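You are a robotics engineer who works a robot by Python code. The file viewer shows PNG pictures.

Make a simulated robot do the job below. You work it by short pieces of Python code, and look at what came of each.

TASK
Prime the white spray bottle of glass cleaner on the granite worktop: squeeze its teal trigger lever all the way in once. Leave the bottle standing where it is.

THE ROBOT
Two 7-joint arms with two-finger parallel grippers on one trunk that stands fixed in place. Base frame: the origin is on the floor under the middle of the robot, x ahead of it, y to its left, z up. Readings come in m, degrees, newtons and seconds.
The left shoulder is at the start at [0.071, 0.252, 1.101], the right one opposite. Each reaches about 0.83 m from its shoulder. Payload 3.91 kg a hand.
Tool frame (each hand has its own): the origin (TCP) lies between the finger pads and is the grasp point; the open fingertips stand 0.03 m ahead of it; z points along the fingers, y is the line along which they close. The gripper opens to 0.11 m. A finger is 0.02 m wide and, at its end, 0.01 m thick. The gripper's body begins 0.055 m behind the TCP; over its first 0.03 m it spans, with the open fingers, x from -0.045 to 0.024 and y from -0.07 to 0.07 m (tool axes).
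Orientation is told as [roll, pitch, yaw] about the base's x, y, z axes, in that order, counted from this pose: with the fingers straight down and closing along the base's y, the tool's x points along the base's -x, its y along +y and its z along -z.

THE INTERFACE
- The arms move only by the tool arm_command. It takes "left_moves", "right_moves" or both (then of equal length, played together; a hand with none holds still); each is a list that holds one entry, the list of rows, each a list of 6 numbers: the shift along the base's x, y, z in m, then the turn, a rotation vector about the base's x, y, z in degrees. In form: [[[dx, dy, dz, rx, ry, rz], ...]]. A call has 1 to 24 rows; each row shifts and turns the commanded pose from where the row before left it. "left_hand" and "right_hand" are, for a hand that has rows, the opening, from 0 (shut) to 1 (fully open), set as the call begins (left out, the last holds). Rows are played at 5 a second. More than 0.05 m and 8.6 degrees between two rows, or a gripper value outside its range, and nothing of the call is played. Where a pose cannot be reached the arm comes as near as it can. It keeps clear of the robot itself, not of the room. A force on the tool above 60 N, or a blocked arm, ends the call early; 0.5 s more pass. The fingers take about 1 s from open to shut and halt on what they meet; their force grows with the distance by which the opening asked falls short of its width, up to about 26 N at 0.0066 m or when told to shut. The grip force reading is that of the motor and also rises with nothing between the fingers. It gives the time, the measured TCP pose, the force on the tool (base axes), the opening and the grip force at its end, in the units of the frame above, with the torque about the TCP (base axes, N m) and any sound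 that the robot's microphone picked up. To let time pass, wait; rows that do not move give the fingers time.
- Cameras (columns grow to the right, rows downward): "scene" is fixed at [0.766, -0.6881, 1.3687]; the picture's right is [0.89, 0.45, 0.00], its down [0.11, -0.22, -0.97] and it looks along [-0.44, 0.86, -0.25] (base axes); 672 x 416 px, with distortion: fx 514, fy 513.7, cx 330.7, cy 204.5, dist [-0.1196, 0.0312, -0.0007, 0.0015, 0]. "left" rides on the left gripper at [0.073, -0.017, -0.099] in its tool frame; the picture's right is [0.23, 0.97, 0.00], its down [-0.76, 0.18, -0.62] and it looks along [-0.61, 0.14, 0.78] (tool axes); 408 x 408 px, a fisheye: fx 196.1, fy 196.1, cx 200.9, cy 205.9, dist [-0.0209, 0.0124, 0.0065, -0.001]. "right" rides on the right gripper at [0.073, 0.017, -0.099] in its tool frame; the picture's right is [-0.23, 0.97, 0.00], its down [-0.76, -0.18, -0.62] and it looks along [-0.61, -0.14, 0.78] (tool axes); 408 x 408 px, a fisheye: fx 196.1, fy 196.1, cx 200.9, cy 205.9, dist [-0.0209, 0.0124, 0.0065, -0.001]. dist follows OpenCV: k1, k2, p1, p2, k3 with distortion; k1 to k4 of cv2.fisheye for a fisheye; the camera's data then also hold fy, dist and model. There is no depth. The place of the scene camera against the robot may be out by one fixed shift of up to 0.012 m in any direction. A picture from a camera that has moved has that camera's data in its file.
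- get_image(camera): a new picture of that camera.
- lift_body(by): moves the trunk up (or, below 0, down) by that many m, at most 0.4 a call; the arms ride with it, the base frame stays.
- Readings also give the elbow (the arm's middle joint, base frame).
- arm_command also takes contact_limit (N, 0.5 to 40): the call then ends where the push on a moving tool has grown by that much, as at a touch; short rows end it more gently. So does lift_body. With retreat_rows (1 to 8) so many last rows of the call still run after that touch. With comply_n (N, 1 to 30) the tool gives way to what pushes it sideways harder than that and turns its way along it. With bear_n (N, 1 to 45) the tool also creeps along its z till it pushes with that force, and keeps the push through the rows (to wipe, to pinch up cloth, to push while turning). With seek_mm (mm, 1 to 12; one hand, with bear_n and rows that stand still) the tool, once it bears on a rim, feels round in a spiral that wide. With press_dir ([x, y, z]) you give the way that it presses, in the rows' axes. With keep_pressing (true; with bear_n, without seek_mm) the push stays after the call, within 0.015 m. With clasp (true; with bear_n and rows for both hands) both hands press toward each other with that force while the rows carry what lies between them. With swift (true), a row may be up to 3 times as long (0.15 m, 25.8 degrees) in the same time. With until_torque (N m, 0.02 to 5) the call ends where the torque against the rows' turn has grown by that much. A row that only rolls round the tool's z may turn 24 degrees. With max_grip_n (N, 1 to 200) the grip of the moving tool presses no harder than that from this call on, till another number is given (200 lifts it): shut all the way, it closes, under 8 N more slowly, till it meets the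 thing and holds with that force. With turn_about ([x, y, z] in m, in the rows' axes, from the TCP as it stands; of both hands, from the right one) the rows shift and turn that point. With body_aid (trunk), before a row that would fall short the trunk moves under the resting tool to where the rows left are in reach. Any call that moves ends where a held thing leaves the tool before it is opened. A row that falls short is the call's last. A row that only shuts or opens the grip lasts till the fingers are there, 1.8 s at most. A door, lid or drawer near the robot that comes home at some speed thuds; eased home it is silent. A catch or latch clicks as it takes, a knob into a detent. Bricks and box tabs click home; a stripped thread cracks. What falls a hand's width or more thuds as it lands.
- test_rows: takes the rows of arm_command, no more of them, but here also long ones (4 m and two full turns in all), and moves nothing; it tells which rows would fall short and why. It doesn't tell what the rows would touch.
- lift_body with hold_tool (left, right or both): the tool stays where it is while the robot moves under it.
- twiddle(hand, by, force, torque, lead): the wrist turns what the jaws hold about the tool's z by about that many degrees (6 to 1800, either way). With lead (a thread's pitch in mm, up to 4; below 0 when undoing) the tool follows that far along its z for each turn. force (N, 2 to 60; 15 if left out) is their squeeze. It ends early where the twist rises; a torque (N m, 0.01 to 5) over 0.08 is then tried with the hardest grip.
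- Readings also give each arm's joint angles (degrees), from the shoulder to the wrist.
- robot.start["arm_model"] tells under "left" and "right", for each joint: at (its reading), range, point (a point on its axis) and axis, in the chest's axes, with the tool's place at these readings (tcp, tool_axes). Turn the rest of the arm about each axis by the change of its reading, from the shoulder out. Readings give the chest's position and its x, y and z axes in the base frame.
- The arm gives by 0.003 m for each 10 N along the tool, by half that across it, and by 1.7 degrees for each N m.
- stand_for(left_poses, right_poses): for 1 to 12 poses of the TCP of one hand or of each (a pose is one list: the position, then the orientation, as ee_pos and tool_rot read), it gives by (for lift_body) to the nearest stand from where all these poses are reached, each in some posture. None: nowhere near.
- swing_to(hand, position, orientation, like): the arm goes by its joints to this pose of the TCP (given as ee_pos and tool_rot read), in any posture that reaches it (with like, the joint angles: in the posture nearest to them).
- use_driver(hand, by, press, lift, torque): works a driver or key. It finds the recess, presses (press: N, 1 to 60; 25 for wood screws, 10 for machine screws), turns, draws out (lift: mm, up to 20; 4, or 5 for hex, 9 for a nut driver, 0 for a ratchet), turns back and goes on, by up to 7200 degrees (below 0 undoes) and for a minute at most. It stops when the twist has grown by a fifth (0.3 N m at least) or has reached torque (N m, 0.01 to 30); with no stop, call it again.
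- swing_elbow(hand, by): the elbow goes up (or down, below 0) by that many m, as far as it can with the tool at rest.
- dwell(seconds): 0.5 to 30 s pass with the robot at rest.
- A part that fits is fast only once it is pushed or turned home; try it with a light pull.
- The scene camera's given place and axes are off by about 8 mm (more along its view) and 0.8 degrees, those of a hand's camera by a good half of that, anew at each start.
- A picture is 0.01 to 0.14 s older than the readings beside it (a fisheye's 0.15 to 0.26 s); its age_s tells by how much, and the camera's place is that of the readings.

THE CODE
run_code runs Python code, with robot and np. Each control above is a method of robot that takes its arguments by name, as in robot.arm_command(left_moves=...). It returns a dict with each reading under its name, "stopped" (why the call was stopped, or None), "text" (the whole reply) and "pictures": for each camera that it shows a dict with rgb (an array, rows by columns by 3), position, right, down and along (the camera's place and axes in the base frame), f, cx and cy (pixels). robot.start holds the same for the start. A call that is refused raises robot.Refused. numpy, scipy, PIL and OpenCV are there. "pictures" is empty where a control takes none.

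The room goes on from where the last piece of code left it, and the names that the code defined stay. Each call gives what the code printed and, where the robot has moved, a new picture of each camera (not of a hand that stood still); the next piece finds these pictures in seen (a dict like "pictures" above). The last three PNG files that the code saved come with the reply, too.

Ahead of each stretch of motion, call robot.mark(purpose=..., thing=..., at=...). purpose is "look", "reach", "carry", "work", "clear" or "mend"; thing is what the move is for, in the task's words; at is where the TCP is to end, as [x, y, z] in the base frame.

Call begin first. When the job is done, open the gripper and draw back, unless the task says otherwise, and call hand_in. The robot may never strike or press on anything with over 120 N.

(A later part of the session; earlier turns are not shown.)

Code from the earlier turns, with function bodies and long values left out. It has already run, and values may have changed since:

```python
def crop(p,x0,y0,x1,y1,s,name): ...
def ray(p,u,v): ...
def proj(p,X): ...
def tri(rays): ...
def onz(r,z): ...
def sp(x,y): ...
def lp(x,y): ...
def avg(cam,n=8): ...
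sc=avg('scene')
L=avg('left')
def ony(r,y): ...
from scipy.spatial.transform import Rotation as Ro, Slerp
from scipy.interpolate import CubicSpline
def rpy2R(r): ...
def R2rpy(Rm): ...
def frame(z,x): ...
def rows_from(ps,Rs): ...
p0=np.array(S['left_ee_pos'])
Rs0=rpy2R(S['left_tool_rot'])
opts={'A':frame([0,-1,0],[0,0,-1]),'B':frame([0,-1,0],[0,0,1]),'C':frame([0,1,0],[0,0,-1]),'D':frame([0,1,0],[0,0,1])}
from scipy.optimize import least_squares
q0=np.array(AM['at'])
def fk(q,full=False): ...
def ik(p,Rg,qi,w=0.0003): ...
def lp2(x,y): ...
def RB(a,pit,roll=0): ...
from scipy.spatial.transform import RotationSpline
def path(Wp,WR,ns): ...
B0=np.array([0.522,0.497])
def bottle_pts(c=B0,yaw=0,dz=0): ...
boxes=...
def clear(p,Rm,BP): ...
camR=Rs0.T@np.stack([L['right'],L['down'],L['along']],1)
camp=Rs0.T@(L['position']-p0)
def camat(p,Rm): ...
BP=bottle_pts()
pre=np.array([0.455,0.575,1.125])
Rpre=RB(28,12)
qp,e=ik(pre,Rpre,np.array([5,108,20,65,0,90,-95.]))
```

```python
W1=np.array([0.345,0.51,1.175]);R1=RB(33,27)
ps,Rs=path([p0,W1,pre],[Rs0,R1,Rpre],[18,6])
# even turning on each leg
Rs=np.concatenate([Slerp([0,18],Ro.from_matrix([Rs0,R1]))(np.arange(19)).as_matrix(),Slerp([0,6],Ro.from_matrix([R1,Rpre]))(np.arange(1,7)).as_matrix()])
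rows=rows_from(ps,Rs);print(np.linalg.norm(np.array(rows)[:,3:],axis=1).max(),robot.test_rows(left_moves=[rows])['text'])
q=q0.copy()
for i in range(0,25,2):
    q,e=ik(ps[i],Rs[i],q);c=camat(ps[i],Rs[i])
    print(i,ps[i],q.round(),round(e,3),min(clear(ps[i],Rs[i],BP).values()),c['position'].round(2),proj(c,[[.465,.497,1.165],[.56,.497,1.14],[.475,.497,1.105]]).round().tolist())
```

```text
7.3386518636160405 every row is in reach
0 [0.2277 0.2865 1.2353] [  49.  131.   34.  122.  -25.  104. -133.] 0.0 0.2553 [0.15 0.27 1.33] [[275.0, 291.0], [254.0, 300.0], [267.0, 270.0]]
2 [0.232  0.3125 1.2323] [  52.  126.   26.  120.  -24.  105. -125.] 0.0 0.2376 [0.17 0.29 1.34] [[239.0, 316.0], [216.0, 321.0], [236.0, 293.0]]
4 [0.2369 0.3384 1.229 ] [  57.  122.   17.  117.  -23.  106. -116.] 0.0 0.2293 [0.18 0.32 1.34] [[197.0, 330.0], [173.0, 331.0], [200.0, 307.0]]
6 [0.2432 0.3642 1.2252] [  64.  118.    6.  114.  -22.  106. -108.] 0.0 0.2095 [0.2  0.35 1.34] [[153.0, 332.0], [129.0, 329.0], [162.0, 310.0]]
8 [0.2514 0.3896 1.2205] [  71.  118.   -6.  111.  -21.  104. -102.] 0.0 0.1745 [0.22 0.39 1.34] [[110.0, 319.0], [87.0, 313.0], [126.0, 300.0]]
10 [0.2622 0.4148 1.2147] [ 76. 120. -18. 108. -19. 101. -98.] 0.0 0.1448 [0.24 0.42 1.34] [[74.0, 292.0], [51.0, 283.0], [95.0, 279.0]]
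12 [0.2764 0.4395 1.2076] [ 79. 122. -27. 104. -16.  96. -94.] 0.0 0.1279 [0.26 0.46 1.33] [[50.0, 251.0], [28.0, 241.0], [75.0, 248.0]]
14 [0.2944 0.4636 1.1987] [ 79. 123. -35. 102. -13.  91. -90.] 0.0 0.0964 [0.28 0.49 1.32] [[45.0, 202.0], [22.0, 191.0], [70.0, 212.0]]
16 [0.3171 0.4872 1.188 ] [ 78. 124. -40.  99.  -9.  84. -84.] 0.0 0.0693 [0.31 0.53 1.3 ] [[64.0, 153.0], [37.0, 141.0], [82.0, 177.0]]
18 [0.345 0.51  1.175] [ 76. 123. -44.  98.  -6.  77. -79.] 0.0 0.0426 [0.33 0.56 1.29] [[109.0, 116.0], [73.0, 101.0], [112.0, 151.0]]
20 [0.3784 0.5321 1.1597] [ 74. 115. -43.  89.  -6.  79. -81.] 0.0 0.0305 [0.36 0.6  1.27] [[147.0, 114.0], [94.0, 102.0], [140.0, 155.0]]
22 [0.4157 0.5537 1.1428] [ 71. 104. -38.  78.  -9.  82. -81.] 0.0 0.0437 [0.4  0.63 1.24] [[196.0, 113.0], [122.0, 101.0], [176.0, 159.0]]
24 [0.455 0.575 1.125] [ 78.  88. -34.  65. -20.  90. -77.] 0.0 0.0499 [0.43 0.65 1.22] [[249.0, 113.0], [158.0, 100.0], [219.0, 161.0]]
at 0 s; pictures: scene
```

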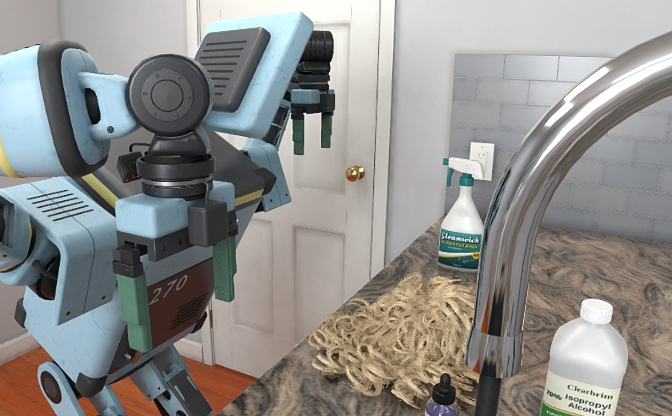

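```python
ps2,Rs2=path([pre,[0.482,0.535,1.117],[0.495,0.485,1.113]],[Rpre,RB(14,8),RB(-2,4)],[3,3])
idx=list(range(0,25,2))
full=rows_from(np.r_[ps[idx],ps2[1:]],np.r_[Rs[idx],Rs2[1:]])
t=robot.test_rows(left_moves=[full])['text'];print(t)
if t.startswith('every'):
    robot.mark(purpose='reach',thing='teal trigger lever of the white spray bottle',at=[0.495,0.485,1.113])
    r=robot.arm_command(left_moves=[rows[:17]],left_hand=1.0);print(r['text'])
    cp,cR=ps[17],Rs[17]
    L1=avg('left');sc1=avg('scene')
    crop(L1,20,80,180,260,6,'a.png')
```

```text
every row is in reach
time_s: 4.0
left_ee_pos: [0.3293, 0.4986, 1.1787]
left_tool_rot: [-6.9, 60.7, 111.0]
left_contact_force: [0.3, 0.2, -0.1]
left_wrist_torque: [0.01, 0.04, -0.01]
left_gripper_width: 0.1101
left_gripper_force: 0.1
left_joint angles: [83.9, 120.1, -44.0, 98.6, -12.6, 81.4, -76.5]
left_elbow: [-0.0347, 0.551, 1.2074]
right_ee_pos: [0.4333, -0.3451, 1.1638]
right_tool_rot: [0.0, -0.1, -0.1]
right_contact_force: [0.0, 0.2, -0.1]
right_wrist_torque: [0.02, -0.02, -0.02]
right_gripper_width: 0.11
right_gripper_force: 0.1
right_joint angles: [7.2, 127.5, 45.2, 101.6, -52.7, 97.5, -143.9]
right_elbow: [0.1744, -0.5027, 1.2949]
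left joints allow a turn about the tool's z of: [110.0, -280.0]
trunk travel left (down, up): [-0.365, 0.149]
chest position: [0.0539, 0.0002, 1.1104]
chest axes: [[0.8685, 0.0001, -0.4957], [0.0, 1.0, 0.0002], [0.4957, -0.0002, 0.8685]]
at 4 s; pictures: scene, left, a.png
```

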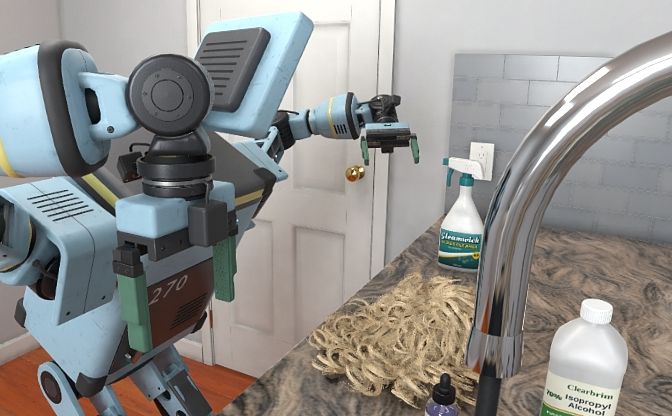

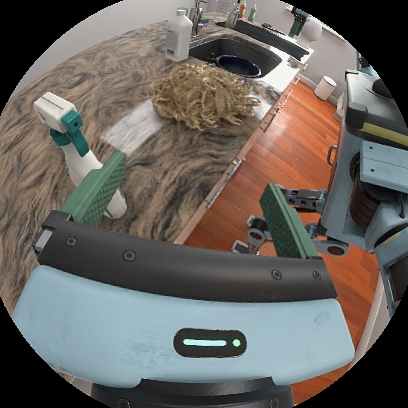

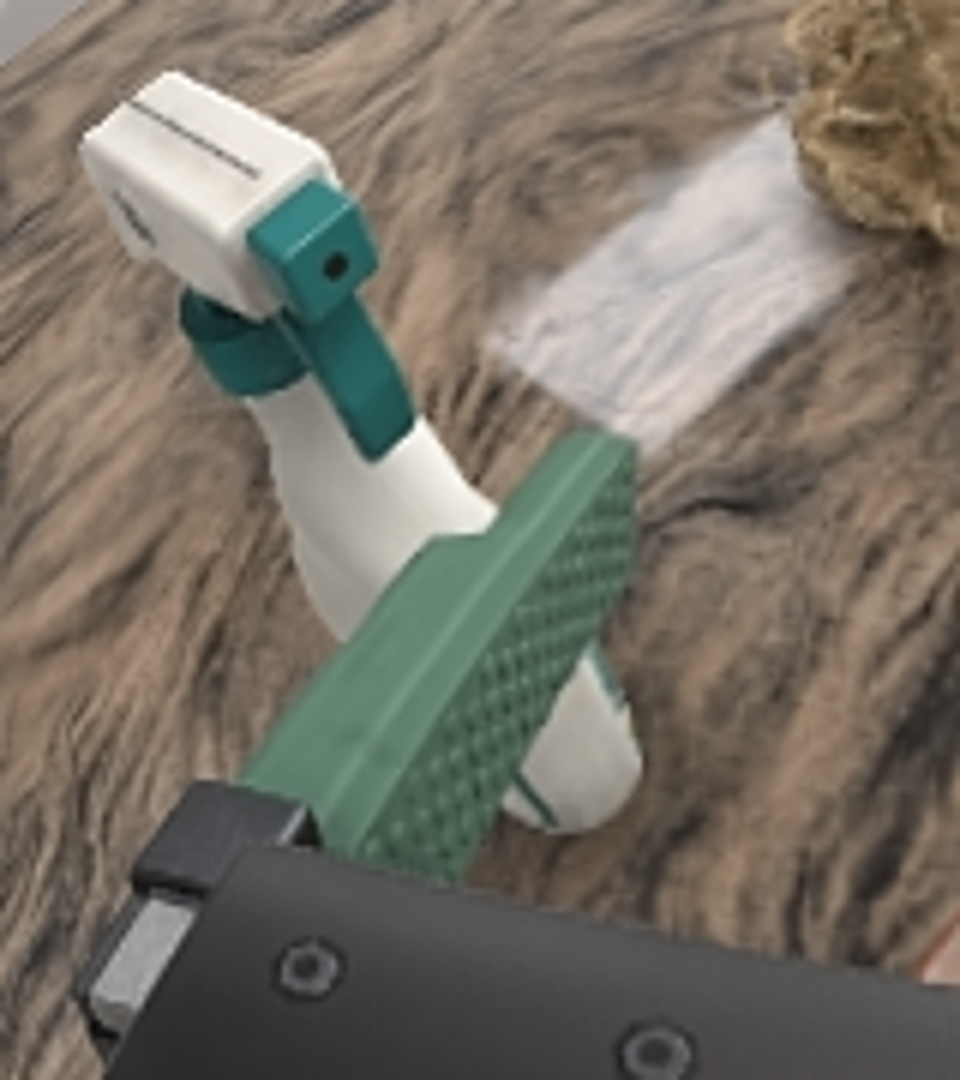

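```python
def cv(x0,y0,s): return lambda x,y:(x0+(x+.5)/s-.5,y0+(y+.5)/s-.5)
l1=cv(20,80,6);s2=cv(435,150,16)
print('nozzle hole',tri([ray(L1,*l1(335,265)),ray(sc,*s2(128,183))]))
print('trigger tip',tri([ray(L1,*l1(395,440)),ray(sc,*s2(200,585))]))
for z in (1.17,1.175,1.18):
    a=onz(ray(L1,*l1(258,175)),z);b=onz(ray(L1,*l1(130,103)),z);print(a,b,np.degrees(np.arctan2(*(b-a)[1::-1])))
print(cp,L1['position'])
crop(sc1,350,100,430,175,12,'a.png')
Rm=rpy2R(r['left_tool_rot']);pm=np.array(r['left_ee_pos'])
print((proj(sc1,[pm+Rm@[0,s*0.06,0.03] for s in (1,-1)])-[350,100]+.5)*12)
print((proj(L1,[pm+Rm@[x,-0.055,0.03] for x in (.01,-.01)])-[20,80]+.5)*6)
```

```text
nozzle hole (array([0.4624, 0.4986, 1.1686]), [0.007320229427766476, 0.0073202294277663485])
trigger tip (array([0.4781, 0.4978, 1.1092]), [0.008179030000488762, 0.008179030000488632])
[0.5103 0.4933 1.17  ] [0.5712 0.4953 1.17  ] 1.8815470312511569
[0.5024 0.4955 1.175 ] [0.5608 0.4974 1.175 ] 1.881547031251181
[0.4945 0.4978 1.18  ] [0.5504 0.4996 1.18  ] 1.8815470312511358
[0.3303 0.4987 1.1818] [0.3149 0.5492 1.2934]
[[230.3419 721.1549]
 [823.551  687.9767]]
[[670.4195 443.7203]
 [663.7113 579.1809]]
at 4 s; pictures: a.png
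```

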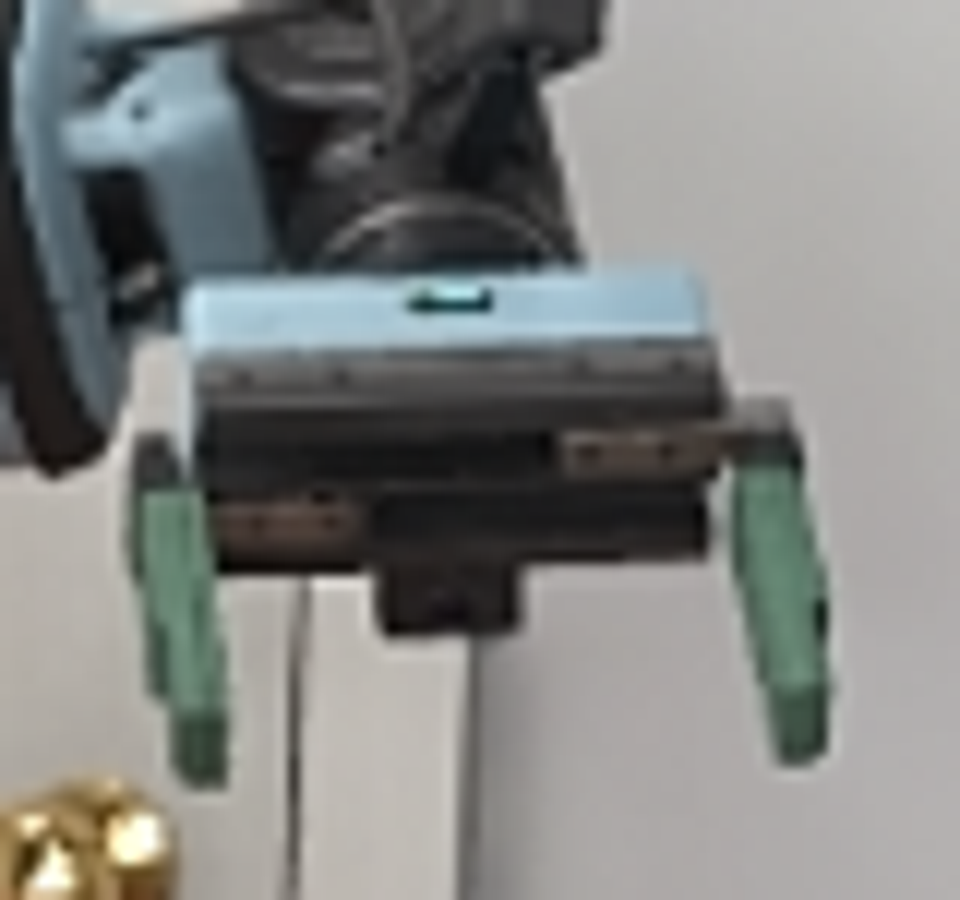

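```python
r1=r
pre=np.array([0.457,0.573,1.132])
psn=ps[17:]+np.linspace(0,1,8)[:,None]*(pre-ps[24]);Rsn=Rs[17:]
BP=bottle_pts([0.524,0.497],0,0.006)
print([min(clear(a,b,BP).values()) for a,b in zip(psn,Rsn)])
r=robot.arm_command(left_moves=[rows_from(psn,Rsn)]);print(r['text']);r2=r
cp,cR=psn[-1],Rsn[-1]
L2=avg('left');sc2=avg('scene')
crop(L2,90,50,300,260,5,'a.png');crop(sc2,400,130,500,220,10,'b.png')
```

```text
[0.057, 0.0442, 0.0335, 0.0303, 0.0329, 0.0425, 0.0518, 0.0489]
time_s: 6.1
left_ee_pos: [0.455, 0.5752, 1.1313]
left_tool_rot: [1.7, 77.9, 119.7]
left_contact_force: [-1.1, 0.2, 0.0]
left_wrist_torque: [-0.01, 0.01, 0.05]
left_gripper_width: 0.1101
left_gripper_force: 0.0
left_joint angles: [80.4, 87.5, -34.2, 64.2, -21.2, 90.3, -75.3]
left_elbow: [0.1083, 0.5803, 1.1006]
right_ee_pos: [0.4332, -0.345, 1.1639]
right_tool_rot: [0.0, -0.1, -0.1]
right_contact_force: [0.5, -0.5, -0.2]
right_wrist_torque: [0.0, 0.01, -0.01]
right_gripper_width: 0.11
right_gripper_force: 0.0
right_joint angles: [7.2, 127.5, 45.2, 101.6, -52.7, 97.5, -143.9]
right_elbow: [0.1744, -0.5027, 1.2949]
left joints allow a turn about the tool's z of: [110.0, -240.0]
trunk travel left (down, up): [-0.365, 0.149]
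chest position: [0.0539, 0.0003, 1.1104]
chest axes: [[0.8685, 0.0, -0.4956], [0.0001, 1.0, 0.0001], [0.4956, -0.0001, 0.8685]]
at 6 s; pictures: scene, left, a.png, b.png
```

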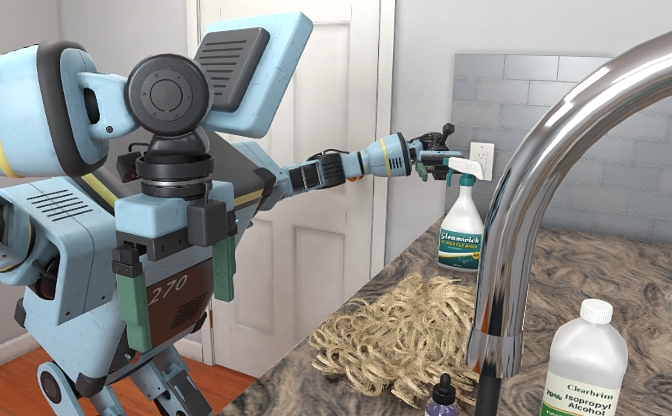

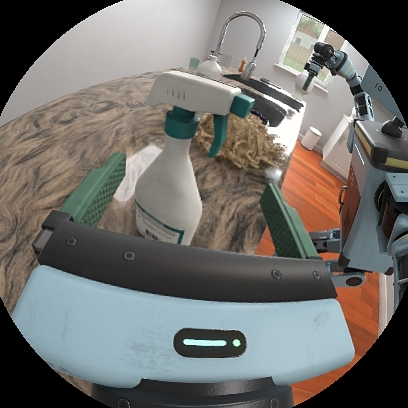

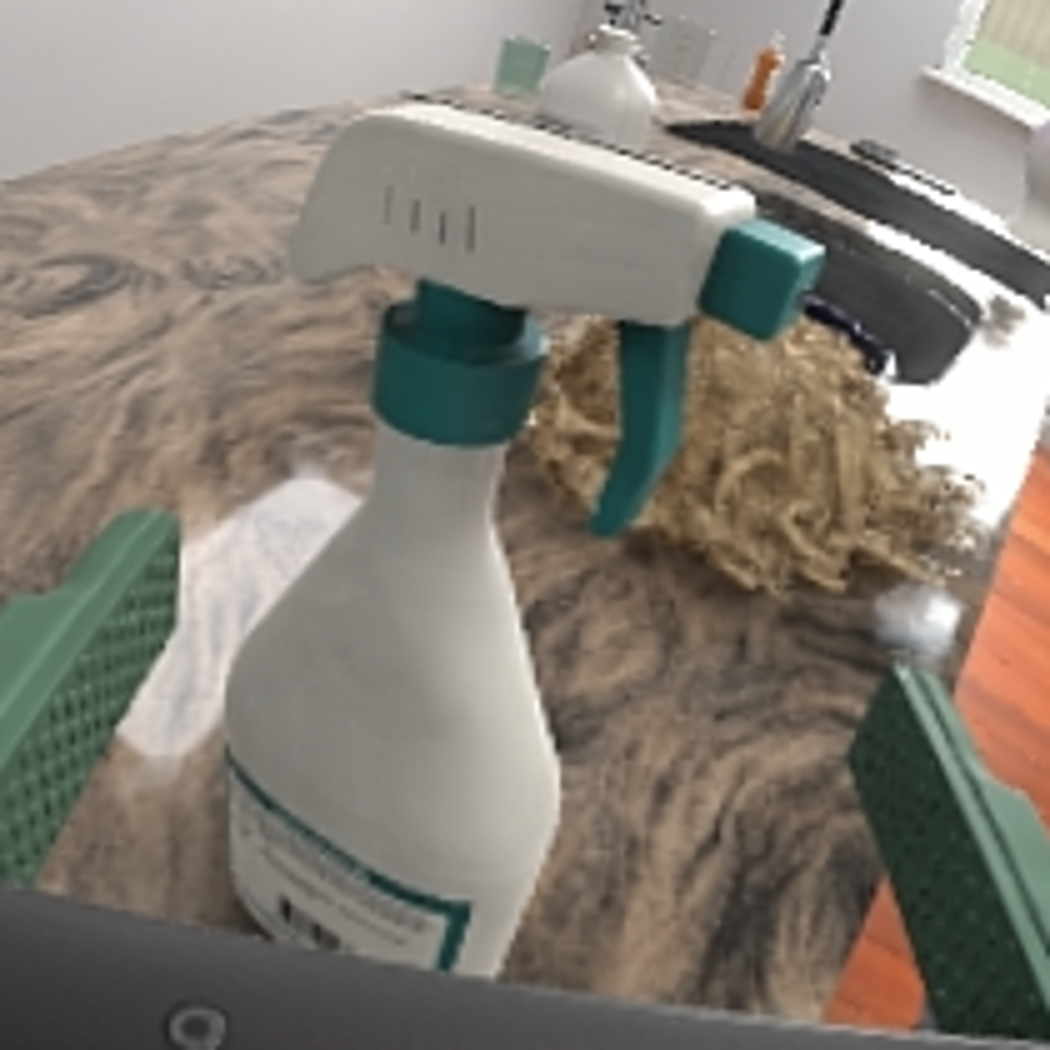

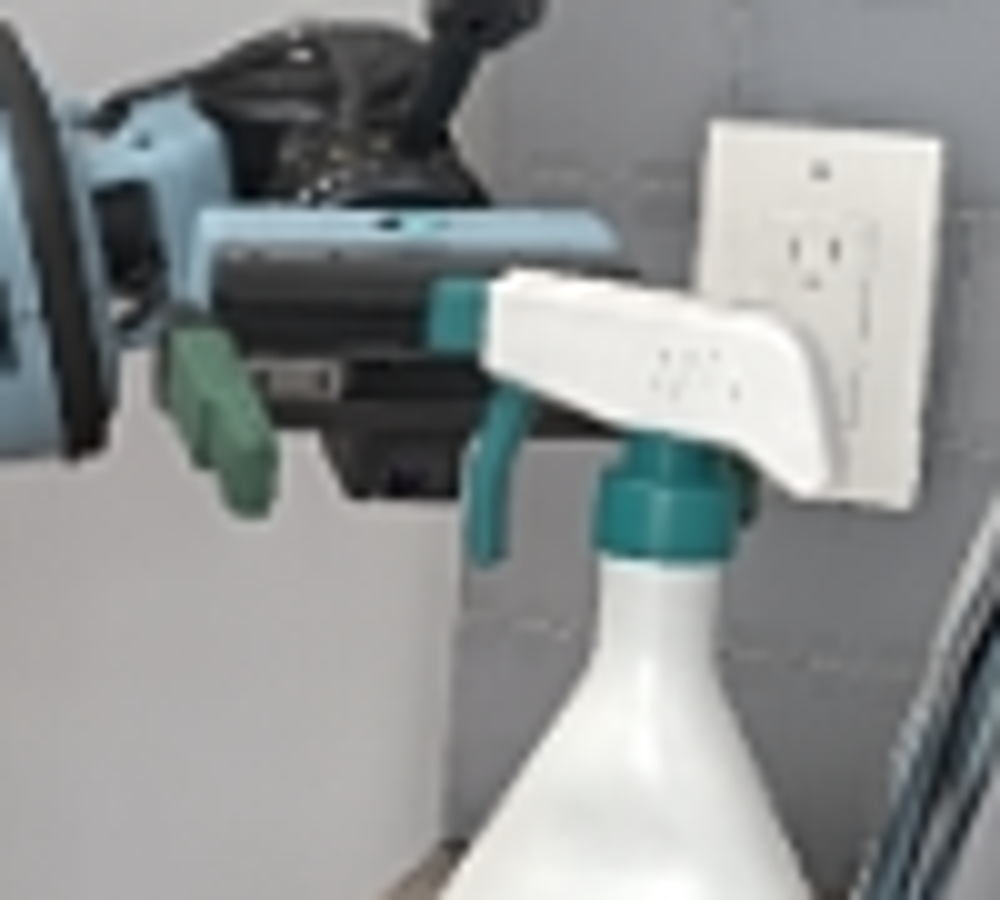

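```python
l2=cv(90,50,5);s3=cv(400,130,10);s1=cv(350,100,12)
def pose(r): return np.array(r['left_ee_pos']),rpy2R(r['left_tool_rot'])
def adj(p,d):
    c=dict(p);M=np.stack([p['right'],p['down'],p['along']],1);c['position']=p['position']+M@d[:3]
    c['right'],c['down'],c['along']=(M@Ro.from_rotvec(d[3:]).as_matrix()).T;return c
F={'hole':[(L1,l1(335,265)),(L2,l2(803,297)),(sc,s2(139,183))],
 'tip+':[(L1,l1(375,462)),(L2,l2(612,536))],
 'tip-':[(L1,l1(416,420)),(sc,s2(192,587))],
 'nozbot+':[(L1,l1(310,323)),(L2,l2(772,340))],
 'noztop-':[(L1,l1(355,205)),(L2,l2(824,250)),(sc,s2(130,138))],
 'outlet':[(L,(1125/3,808/3)),(sc,sp(500,185))],
 'labtop':[(L,lp2(472,530)),(sc,sp(217,652))],
 'labbot':[(L,lp2(395,210)),(sc,sp(197,890)),(L1,l1(625,705))]}
p1,Rm1=pose(r1);p2,Rm2=pose(r2)
K=[(sc,s1(200,748),p1+Rm1@[0,.06,.03],.5),(sc,s1(800,725),p1+Rm1@[0,-.06,.03],.5),(sc,s3(250,480),p2+Rm2@[0,.06,.03],.5),
 (L2,l2(180,570),p2+Rm2@[0,-.055,.03],1.5),(L2,l2(873,708),p2+Rm2@[0,.055,.03],1.5)]
names=list(F)
def res(x):
    ds,dh=x[:6],x[6:12];X=x[12:].reshape(-1,3);o=[]
    A=lambda c:adj(c,dh if c['model']=='fisheye' else ds)
    for n,Xi in zip(names,X):
        for c,uv in F[n]:o+=list((proj(A(c),Xi)[0]-uv)/(0.7 if not n.startswith('lab') else 1.2))
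    for c,uv,Xi,s in K:o+=list((proj(A(c),Xi)[0]-uv)/s)
    return np.r_[o,ds[:3]/.008,ds[3:]/.012,dh[:3]/.003,dh[3:]/.007]
x0=np.r_[np.zeros(12),np.concatenate([tri([ray(c,*uv) for c,uv in F[n]])[0] for n in names])]
s=least_squares(res,x0,x_scale=0.01);ds,dh=s.x[:6],s.x[6:12];print(ds,dh,s.fun.round(1))
for n,X in zip(names,s.x[12:].reshape(-1,3)):print(n,X)
scA,L1A,L2A=adj(sc,ds),adj(L1,dh),adj(L2,dh)
print('collar mid',tri([ray(scA,*s2(506,505)),ray(L2A,*l2(457,362))]))
for z in (1.18,1.184):
  for c,a,b in ((L1A,l1(258,175),l1(130,103)),(L2A,l2(725,190),l2(402,96))):
    a=onz(ray(c,*a),z);b=onz(ray(c,*b),z);print(a,b,np.degrees(np.arctan2(*(b-a)[1::-1])))
for n,(x,y,yy) in dict(tail=(735,465,.486),tailrear=(790,445,.505),under=(600,385,.486),colLtop=(397,432,.497),colLbot=(390,555,.497),colRtop=(625,455,.497),colRbot=(615,570,.497),tipF=(190,580,.49),tipB=(245,580,.503),kneeF=(197,415,.49),topF=(240,290,.49),topB=(305,315,.5)).items():print(n,ony(ray(scA,*s2(x,y)),yy))
```

```text
[-0.0001  0.0011  0.0032  0.0037  0.007  -0.024 ] [ 0.0021 -0.0003  0.0019 -0.0132 -0.0001 -0.0029] [-0.   0.  -0.2 -0.1 -0.9 -0.  -0.1 -0.2  0.   0.1  0.   0.   0.1 -0.
  0.1  0.2 -0.  -0.2 -0.5 -0.5  0.1  0.3 -0.3  0.6 -0.2 -0.3  0.1 -0.3
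  0.1  0.2 -0.1  0.1 -1.   1.5  1.3 -0.3  1.7  1.6  0.1 -0.  -0.8  0.7
  0.9 -0.8  0.9 -0.4 -0.3 -0.5 -0.   0.1  0.4  0.3  0.6 -2.   0.7 -0.1
  0.6 -1.9 -0.  -0.4]
hole [0.4617 0.501  1.1731]
tip+ [0.4761 0.5076 1.1161]
tip- [0.4773 0.4955 1.1149]
nozbot+ [0.462  0.5088 1.1668]
noztop- [0.4627 0.4938 1.1799]
outlet [0.467  0.9703 1.1099]
labtop [0.4744 0.4805 1.0152]
labbot [0.4791 0.4789 0.9314]
collar mid (array([0.521 , 0.5006, 1.1313]), [0.0004435958978268915, 0.0004435958978270085])
[0.4869 0.4985 1.18  ] [0.5404 0.5005 1.18  ] 2.1524455648945087
[0.4851 0.4841 1.18  ] [0.5467 0.4977 1.18  ] 12.54432999647405
[0.4807 0.5003 1.184 ] [0.5323 0.5022 1.184 ] 2.152445564894519
[0.4801 0.4996 1.184 ] [0.536 0.512 1.184] 12.544329996474099
tail [0.5565 0.486  1.1441]
tailrear [0.5607 0.505  1.1443]
under [0.5363 0.486  1.1534]
colLtop [0.5053 0.497  1.1411]
colLbot [0.5058 0.497  1.1228]
colRtop [0.5387 0.497  1.1416]
colRbot [0.5388 0.497  1.1246]
tipF [0.4782 0.49   1.1169]
tipB [0.4833 0.503  1.1152]
kneeF [0.4772 0.49   1.1416]
topF [0.4821 0.49   1.1607]
topB [0.4896 0.5    1.1563]
at 6 s; pictures: none, as the robot has not moved
```

```python
BP=bottle_pts([0.5225,0.502],1,0.011)
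for af,yf in ((4,0.495),(2,0.495),(2,0.488),(0,0.488)):
    G=np.array([0.5075,yf,1.117]);RG=RB(af,3)
    ps3,Rs3=path([cp,[0.492,0.54,1.121],G],[cR,RB(16,7),RG],[4,5])
    rw=rows_from(ps3,Rs3)
    print(af,yf,robot.test_rows(left_moves=[rw+[[0.005,0,0,0,0,0]]*2])['text'])
    print([min(clear(a,b,BP).values()) for a,b in zip(ps3,Rs3)],clear(G,RG,BP))
    def f(q):
        p,b=fk(q);return np.r_[(p-G-[0.009,0,0])*100,Ro.from_matrix(b@RG.T).as_rotvec()*30,0.003*(q[5]-90)]
    print(least_squares(f,[100,64,-60,48,-10,100,-80]).x.round(1))
```

```text
4 0.495 every row is in reach
[0.0498, 0.0411, 0.0322, 0.0257, 0.0177, 0.0149, 0.0145, 0.0142, 0.0138, 0.0138] {'f+': 0.0232, 'f-': 0.0138, 'body': 0.0308, 'cam': 0.056}
[127.5  67.3 -97.9  46.8  -0.  106.7 -89.3]
2 0.495 every row is in reach
[0.0498, 0.0411, 0.0323, 0.0258, 0.0177, 0.0149, 0.0145, 0.0141, 0.0138, 0.0138] {'f+': 0.0231, 'f-': 0.0138, 'body': 0.0303, 'cam': 0.0556}
[126.8  65.5 -97.3  43.8  -0.  109.8 -89.4]
2 0.488 every row is in reach
[0.0498, 0.0414, 0.0328, 0.0261, 0.0177, 0.0148, 0.0143, 0.0138, 0.0134, 0.0134] {'f+': 0.0234, 'f-': 0.0134, 'body': 0.0233, 'cam': 0.0487}
[127.2  66.4 -97.5  46.8  -0.  107.8 -89.4]
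0 0.488 every row is in reach
[0.0498, 0.0414, 0.0329, 0.0262, 0.0177, 0.0148, 0.0143, 0.0137, 0.0134, 0.0136] {'f+': 0.0229, 'f-': 0.0136, 'body': 0.0228, 'cam': 0.0483}
[126.6  64.6 -97.   43.9  -0.  110.9 -89.5]
at 6 s; pictures: scene
```

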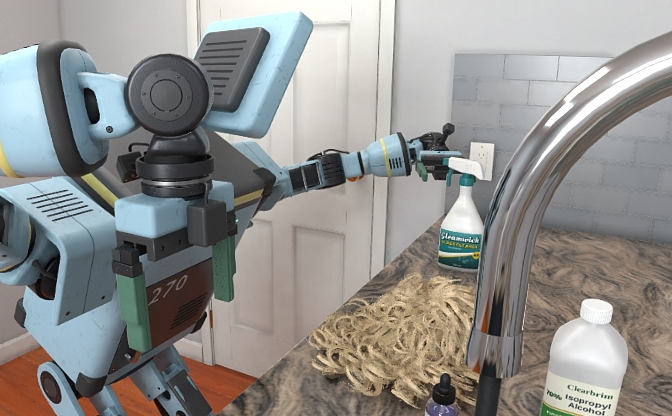

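```python
G=np.array([0.5085,0.493,1.118]);RG=RB(1.5,3)
ps3,Rs3=path([cp,[0.494,0.54,1.122],G],[cR,RB(16,7),RG],[4,5])
boxes['f+']=([-.011,.047,-.055],[.011,.062,.03]);boxes['f-']=([-.011,-.062,-.055],[.011,-.047,.03])
cl=[min(clear(a,b,BP).values()) for a,b in zip(ps3,Rs3)];print(cl)
assert min(cl)>0.01
robot.mark(purpose='reach',thing='teal trigger lever of the white spray bottle',at=G.tolist())
r=robot.arm_command(left_moves=[rows_from(ps3,Rs3)],left_hand=0.86);print(r['text']);r3=r
cp,cR=G,RG
L3=avg('left');sc3=avg('scene')
crop(L3,90,50,300,260,5,'a.png');crop(sc3,420,130,520,220,10,'b.png')
```

```text
[0.0451, 0.0374, 0.0277, 0.0204, 0.0162, 0.0137, 0.0133, 0.0128, 0.0125, 0.0123]
time_s: 8.3
left_ee_pos: [0.5071, 0.4929, 1.1165]
left_tool_rot: [-1.9, 87.3, 89.5]
left_contact_force: [0.2, 0.3, 0.2]
left_wrist_torque: [-0.01, -0.01, -0.06]
left_gripper_width: 0.0949
left_gripper_force: 0.0
left_joint angles: [96.5, 61.0, -33.7, 46.7, -29.6, 113.3, -73.2]
left_elbow: [0.243, 0.5341, 1.0528]
right_ee_pos: [0.4335, -0.3448, 1.1638]
right_tool_rot: [0.0, 0.0, 0.0]
right_contact_force: [-0.1, -0.9, 0.2]
right_wrist_torque: [-0.02, 0.0, 0.0]
right_gripper_width: 0.11
right_gripper_force: 0.0
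right_joint angles: [7.2, 127.5, 45.2, 101.6, -52.7, 97.5, -143.9]
right_elbow: [0.1744, -0.5027, 1.2949]
left joints allow a turn about the tool's z of: [100.0, -260.0]
trunk travel left (down, up): [-0.365, 0.149]
chest position: [0.0541, 0.0004, 1.1104]
chest axes: [[0.8684, 0.0, -0.4958], [0.0, 1.0, 0.0], [0.4958, 0.0, 0.8684]]
at 8 s; pictures: scene, left, a.png, b.png
```

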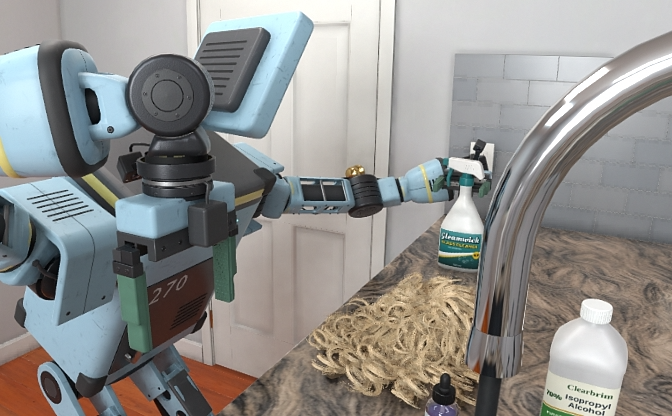

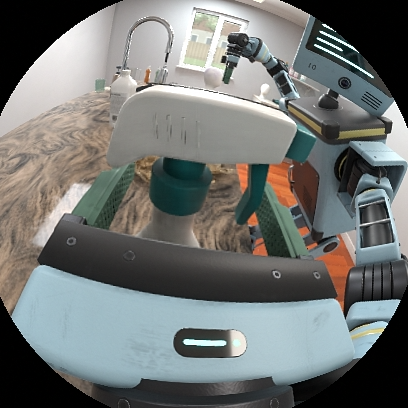

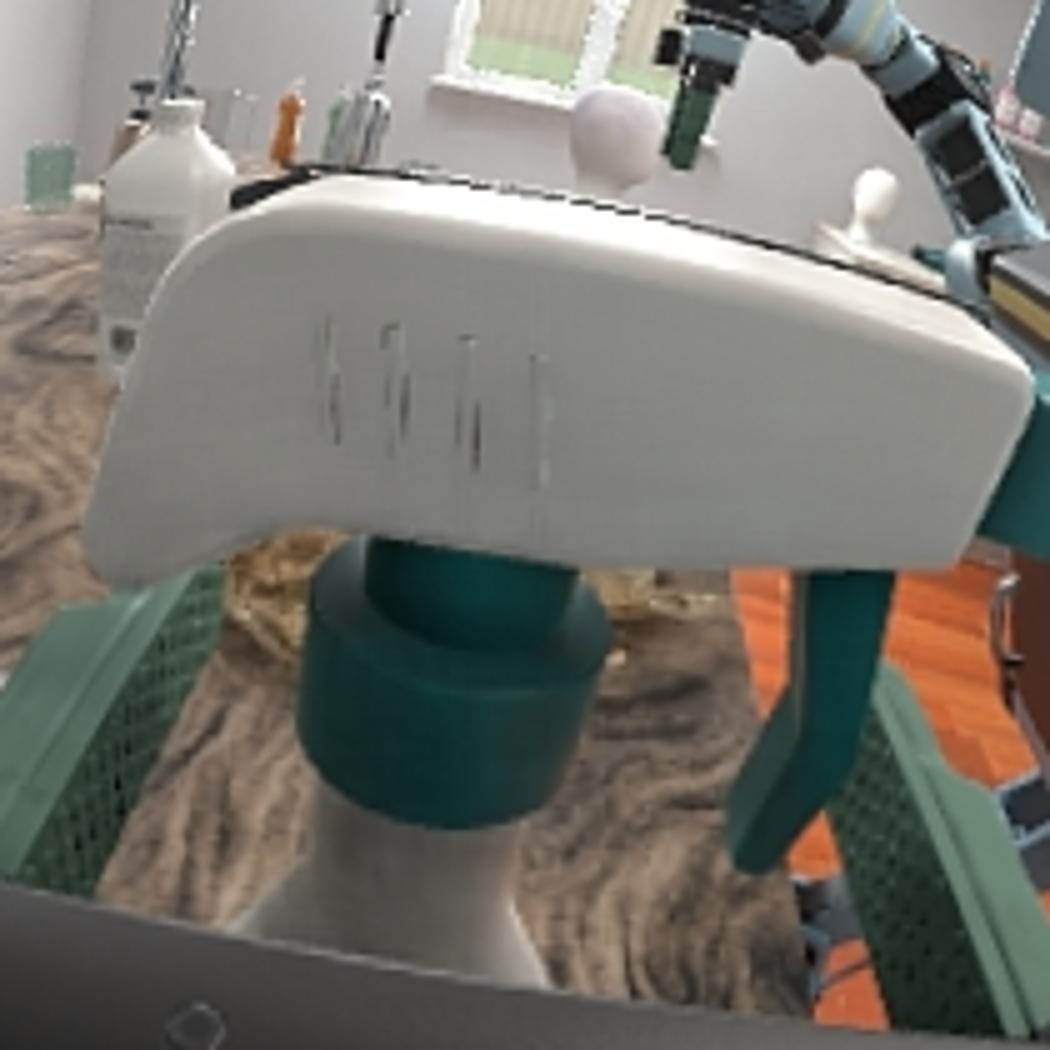

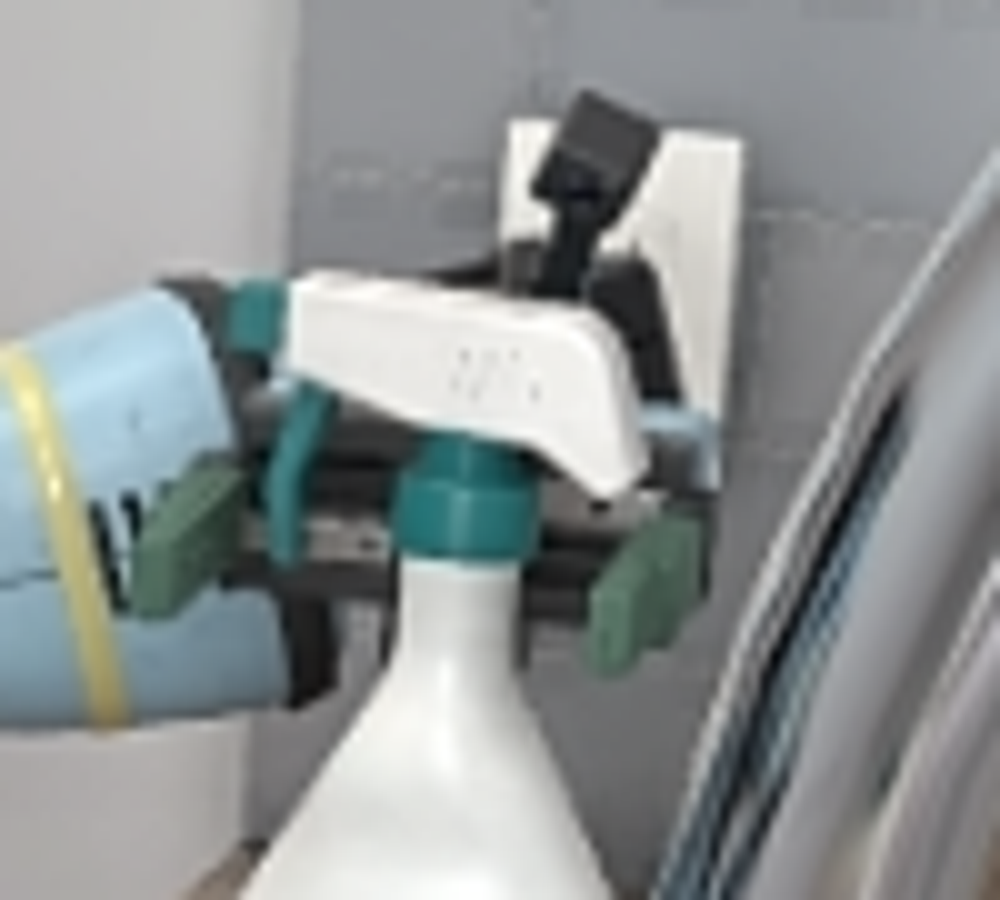

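```python
p3,Rm3=pose(r3);s4=cv(420,130,10)
F['tip+'].append((L3,l2(768,876)))
F['tail+']=[(L2,l2(305,281)),(L3,l2(112,586))]
F['shfront+']=[(L2,l2(685,325)),(L3,l2(955,568)),(L1,l1(255,322))]
F['rib']=[(L2,l2(442,243)),(L3,l2(476,470))]
K+= [(sc,s4(152,582),p3+Rm3@[0,.0525,.03],.5),(sc,s4(610,635),p3+Rm3@[0,-.0525,.03],.5)]
names=list(F)
x0=np.r_[np.zeros(12),np.concatenate([tri([ray(c,*uv) for c,uv in F[n]])[0] for n in names])]
s=least_squares(res,x0,x_scale=0.01);ds,dh=s.x[:6],s.x[6:12];print(ds,dh,s.fun.round(1))
for n,X in zip(names,s.x[12:].reshape(-1,3)):print(n,X,(X-p3)@Rm3)
scA,L1A,L2A,L3A=adj(sc,ds),adj(L1,dh),adj(L2,dh),adj(L3,dh)
# collar: fit a vertical cylinder to silhouettes
sil=[(L3A,l2(303,660)),(L3A,l2(591,700)),(L2A,l2(376,365)),(L2A,l2(538,385)),(scA,s2(393,500)),(scA,s2(621,510)),(L1A,l1(200,358))]
def fc(x):
    o=[]
    for c,uv in sil:
        a,d=ray(c,*uv);d=d[:2]/np.linalg.norm(d[:2]);v=x[:2]-a[:2];o.append(abs(v[0]*d[1]-v[1]*d[0])-x[2])
    return np.array(o)*1000
c=least_squares(fc,[.522,.502,.0165]);print(c.x,c.fun);col=c.x
print('collar bottom',ony(ray(L3A,*l2(425,825)),col[1]+col[2]),'top',ony(ray(L3A,*l2(440,690)),col[1]+col[2]))
print(Rm3,robot.test_rows(left_moves=[[[0.002,0,0,0,0,0]]*6])['text'])
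```

```text
[-0.0029  0.0013  0.0119  0.005   0.0094 -0.0204] [ 0.0032 -0.0015  0.0035 -0.0137 -0.0009  0.0009] [-0.1 -0.  -0.1 -0.1 -0.6  0.2  0.3 -0.3 -0.7  0.4  0.4 -0.2  0.1  0.1
  0.2 -0.1  0.1  0.2 -0.  -0.2 -0.5 -0.5  0.2  0.4 -0.1  0.7 -0.2 -0.5
  0.1 -0.4  0.1  0.2 -0.1  0.2 -1.2  1.7  1.5 -0.4  1.9  1.8 -0.   0.1
  0.  -0.  -2.5  0.   1.2 -0.1  2.  -0.8  0.3 -0.7 -0.1  0.3  0.2  0.2
 -0.1  0.6  1.8 -0.7 -0.6  0.6 -0.6  0.2 -1.  -0.1 -1.  -0.2 -0.4  0.2
  1.5  0.4  0.8 -1.7  1.1 -0.5  1.2 -2.  -0.1  0.1]
hole [0.4615 0.4986 1.1727] [ 0.0559  0.0454 -0.0094]
tip+ [0.4768 0.5046 1.1148] [-0.0023  0.03   -0.0124]
tip- [0.4764 0.4934 1.1154] [-0.0012  0.0307 -0.0012]
nozbot+ [0.4618 0.5064 1.1664] [ 0.0492  0.0449 -0.0169]
noztop- [0.4624 0.4914 1.1795] [ 0.063   0.0446 -0.0026]
outlet [0.4673 0.9664 1.1101] [-0.0287  0.0282 -0.4735]
labtop [0.4727 0.4795 1.0159] [-0.0998  0.0348  0.0172]
labbot [0.4777 0.4773 0.9333] [-0.1823  0.0301  0.0235]
tail+ [0.5562 0.5049 1.1383] [ 0.0211 -0.0494 -0.0118]
shfront+ [0.4763 0.5093 1.1625] [ 0.0452  0.0303 -0.0193]
rib [0.5207 0.511  1.1606] [ 0.0432 -0.0141 -0.0198]
[0.5198 0.499  0.0161] [-0.2748 -0.2103 -0.2334  0.2792 -0.1464  0.3323  0.2534]
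collar bottom [0.519  0.5151 1.1232] top [0.52   0.5151 1.1406]
[[-0.0004 -0.9997  0.0244]
 [-0.0471 -0.0244 -0.9986]
 [ 0.9989 -0.0016 -0.0471]] every row is in reach
at 8 s; pictures: scene
```

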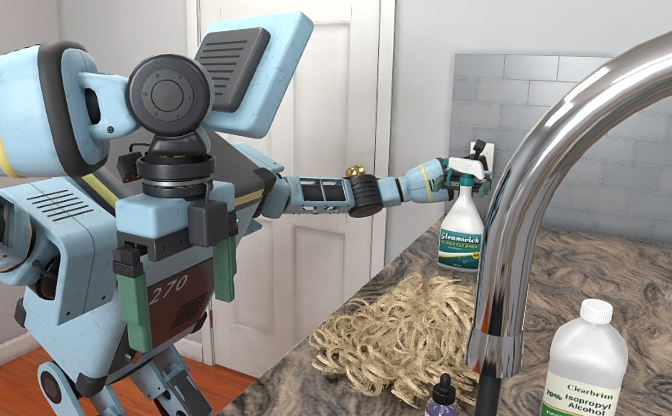

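```python
robot.mark(purpose='work',thing='teal trigger lever of the white spray bottle',at=[0.515,0.493,1.119])
def show(r): print(r['time_s'],r['left_ee_pos'],r['left_contact_force'],r['left_wrist_torque'],'w',r['left_gripper_width'],'g',r['left_gripper_force'],r['left_joint angles'][5],r['stopped'],[l for l in r['text'].split('\n') if 'sound' in l.lower() or 'hear' in l.lower()])
u=-RG[:,1]
shift=0
for w,d,dz in ((0.057,0.0,0.0015),(0.051,0.0025,0),(0.045,0.0025,0)):
    st=u*d+[0,0,dz]
    r=robot.arm_command(left_moves=[[[*map(float,st),0,0,0]]],left_hand=w/0.11);cp=cp+st;shift+=d;show(r)
    if np.linalg.norm(r['left_contact_force'])>5:break
L4=avg('left',4);sc4=avg('scene',4)
crop(L4,90,50,300,260,5,'a.png');crop(sc4,410,135,520,285,7,'b.png')
```

```text
9.3 [0.5083, 0.493, 1.1186] [-0.8, -1.2, -0.3] [0.02, -0.23, 0.0] w 0.0582 g 7.5 113.4 None []
10.1 [0.5105, 0.494, 1.119] [-1.3, -0.2, 0.6] [-0.03, 0.01, -0.03] w 0.0534 g 8.4 113.7 None ['heard: click']
11.4 [0.5132, 0.4949, 1.1181] [-0.3, 0.3, -0.5] [-0.03, 0.0, -0.01] w 0.0498 g 15.5 114.3 None []
at 11 s; pictures: scene, left, a.png, b.png
```

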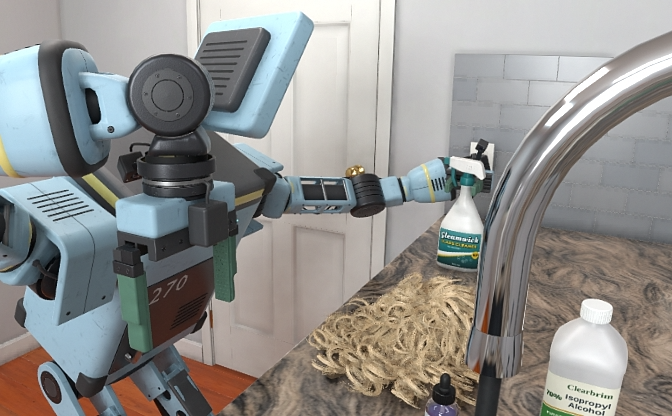

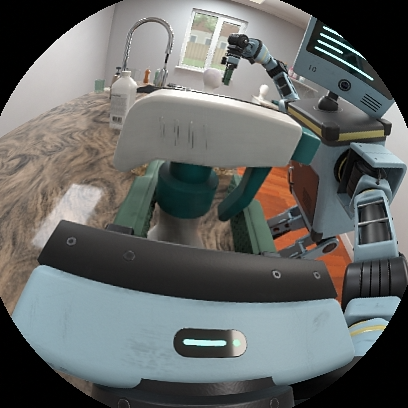

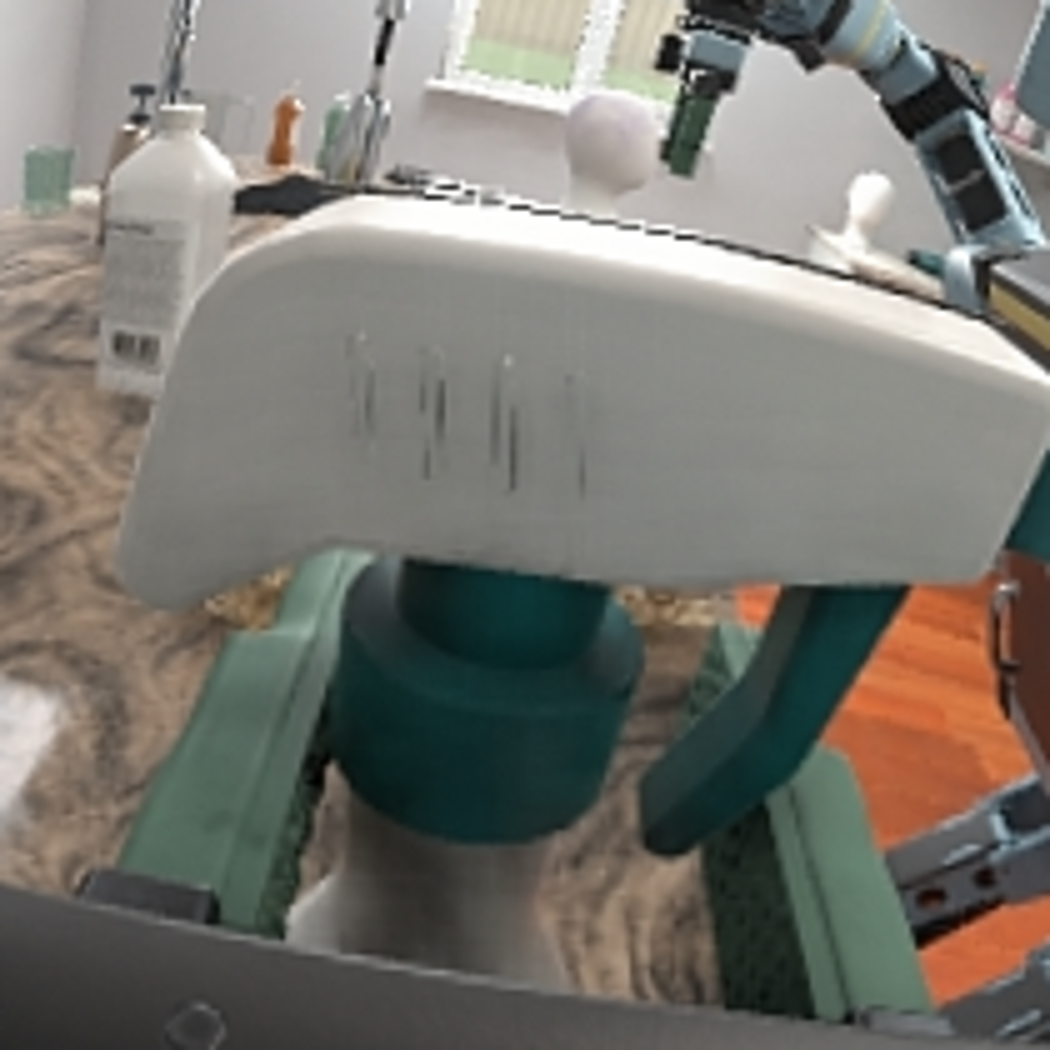

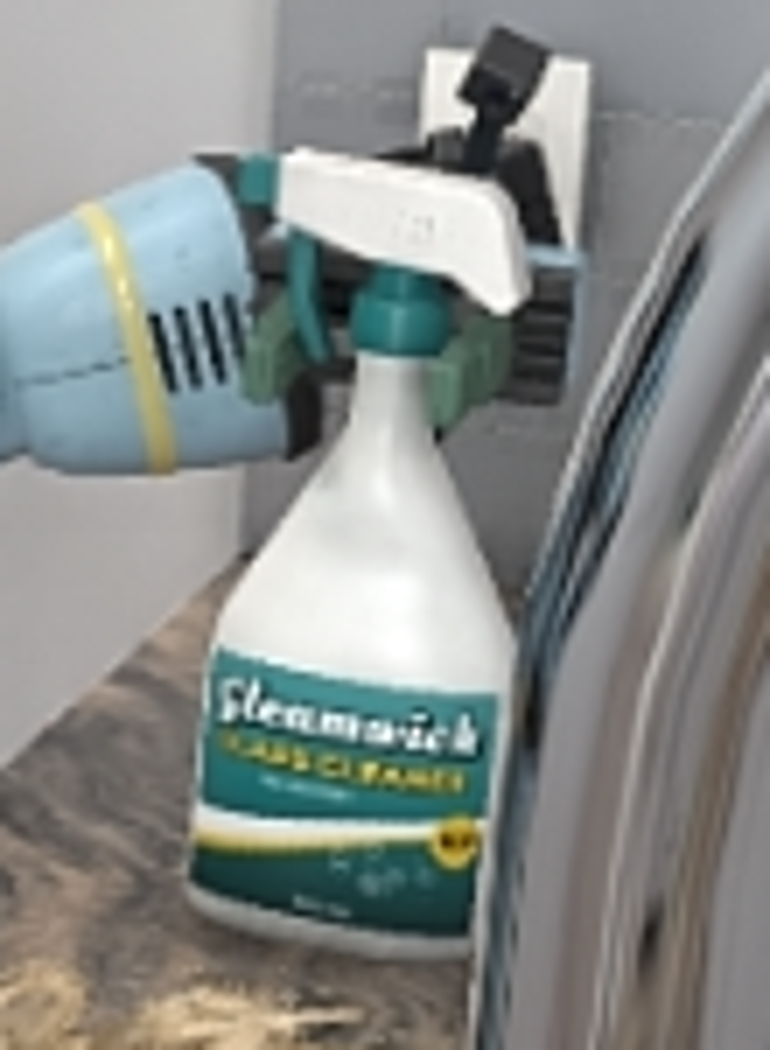

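```python
r4=r
r=robot.arm_command(left_moves=[[[0]*6]*2],left_hand=0.3);show(r);r5=r
L5=avg('left',4);sc5=avg('scene',4)
crop(L5,90,50,300,260,5,'a.png');crop(sc5,410,135,520,285,7,'b.png')
```

```text
12.0 [0.5137, 0.4952, 1.1181] [-0.8, -0.3, -3.4] [-0.09, 0.05, 0.03] w 0.0498 g 25.8 114.4 None []
at 12 s; pictures: scene, a.png, b.png
```

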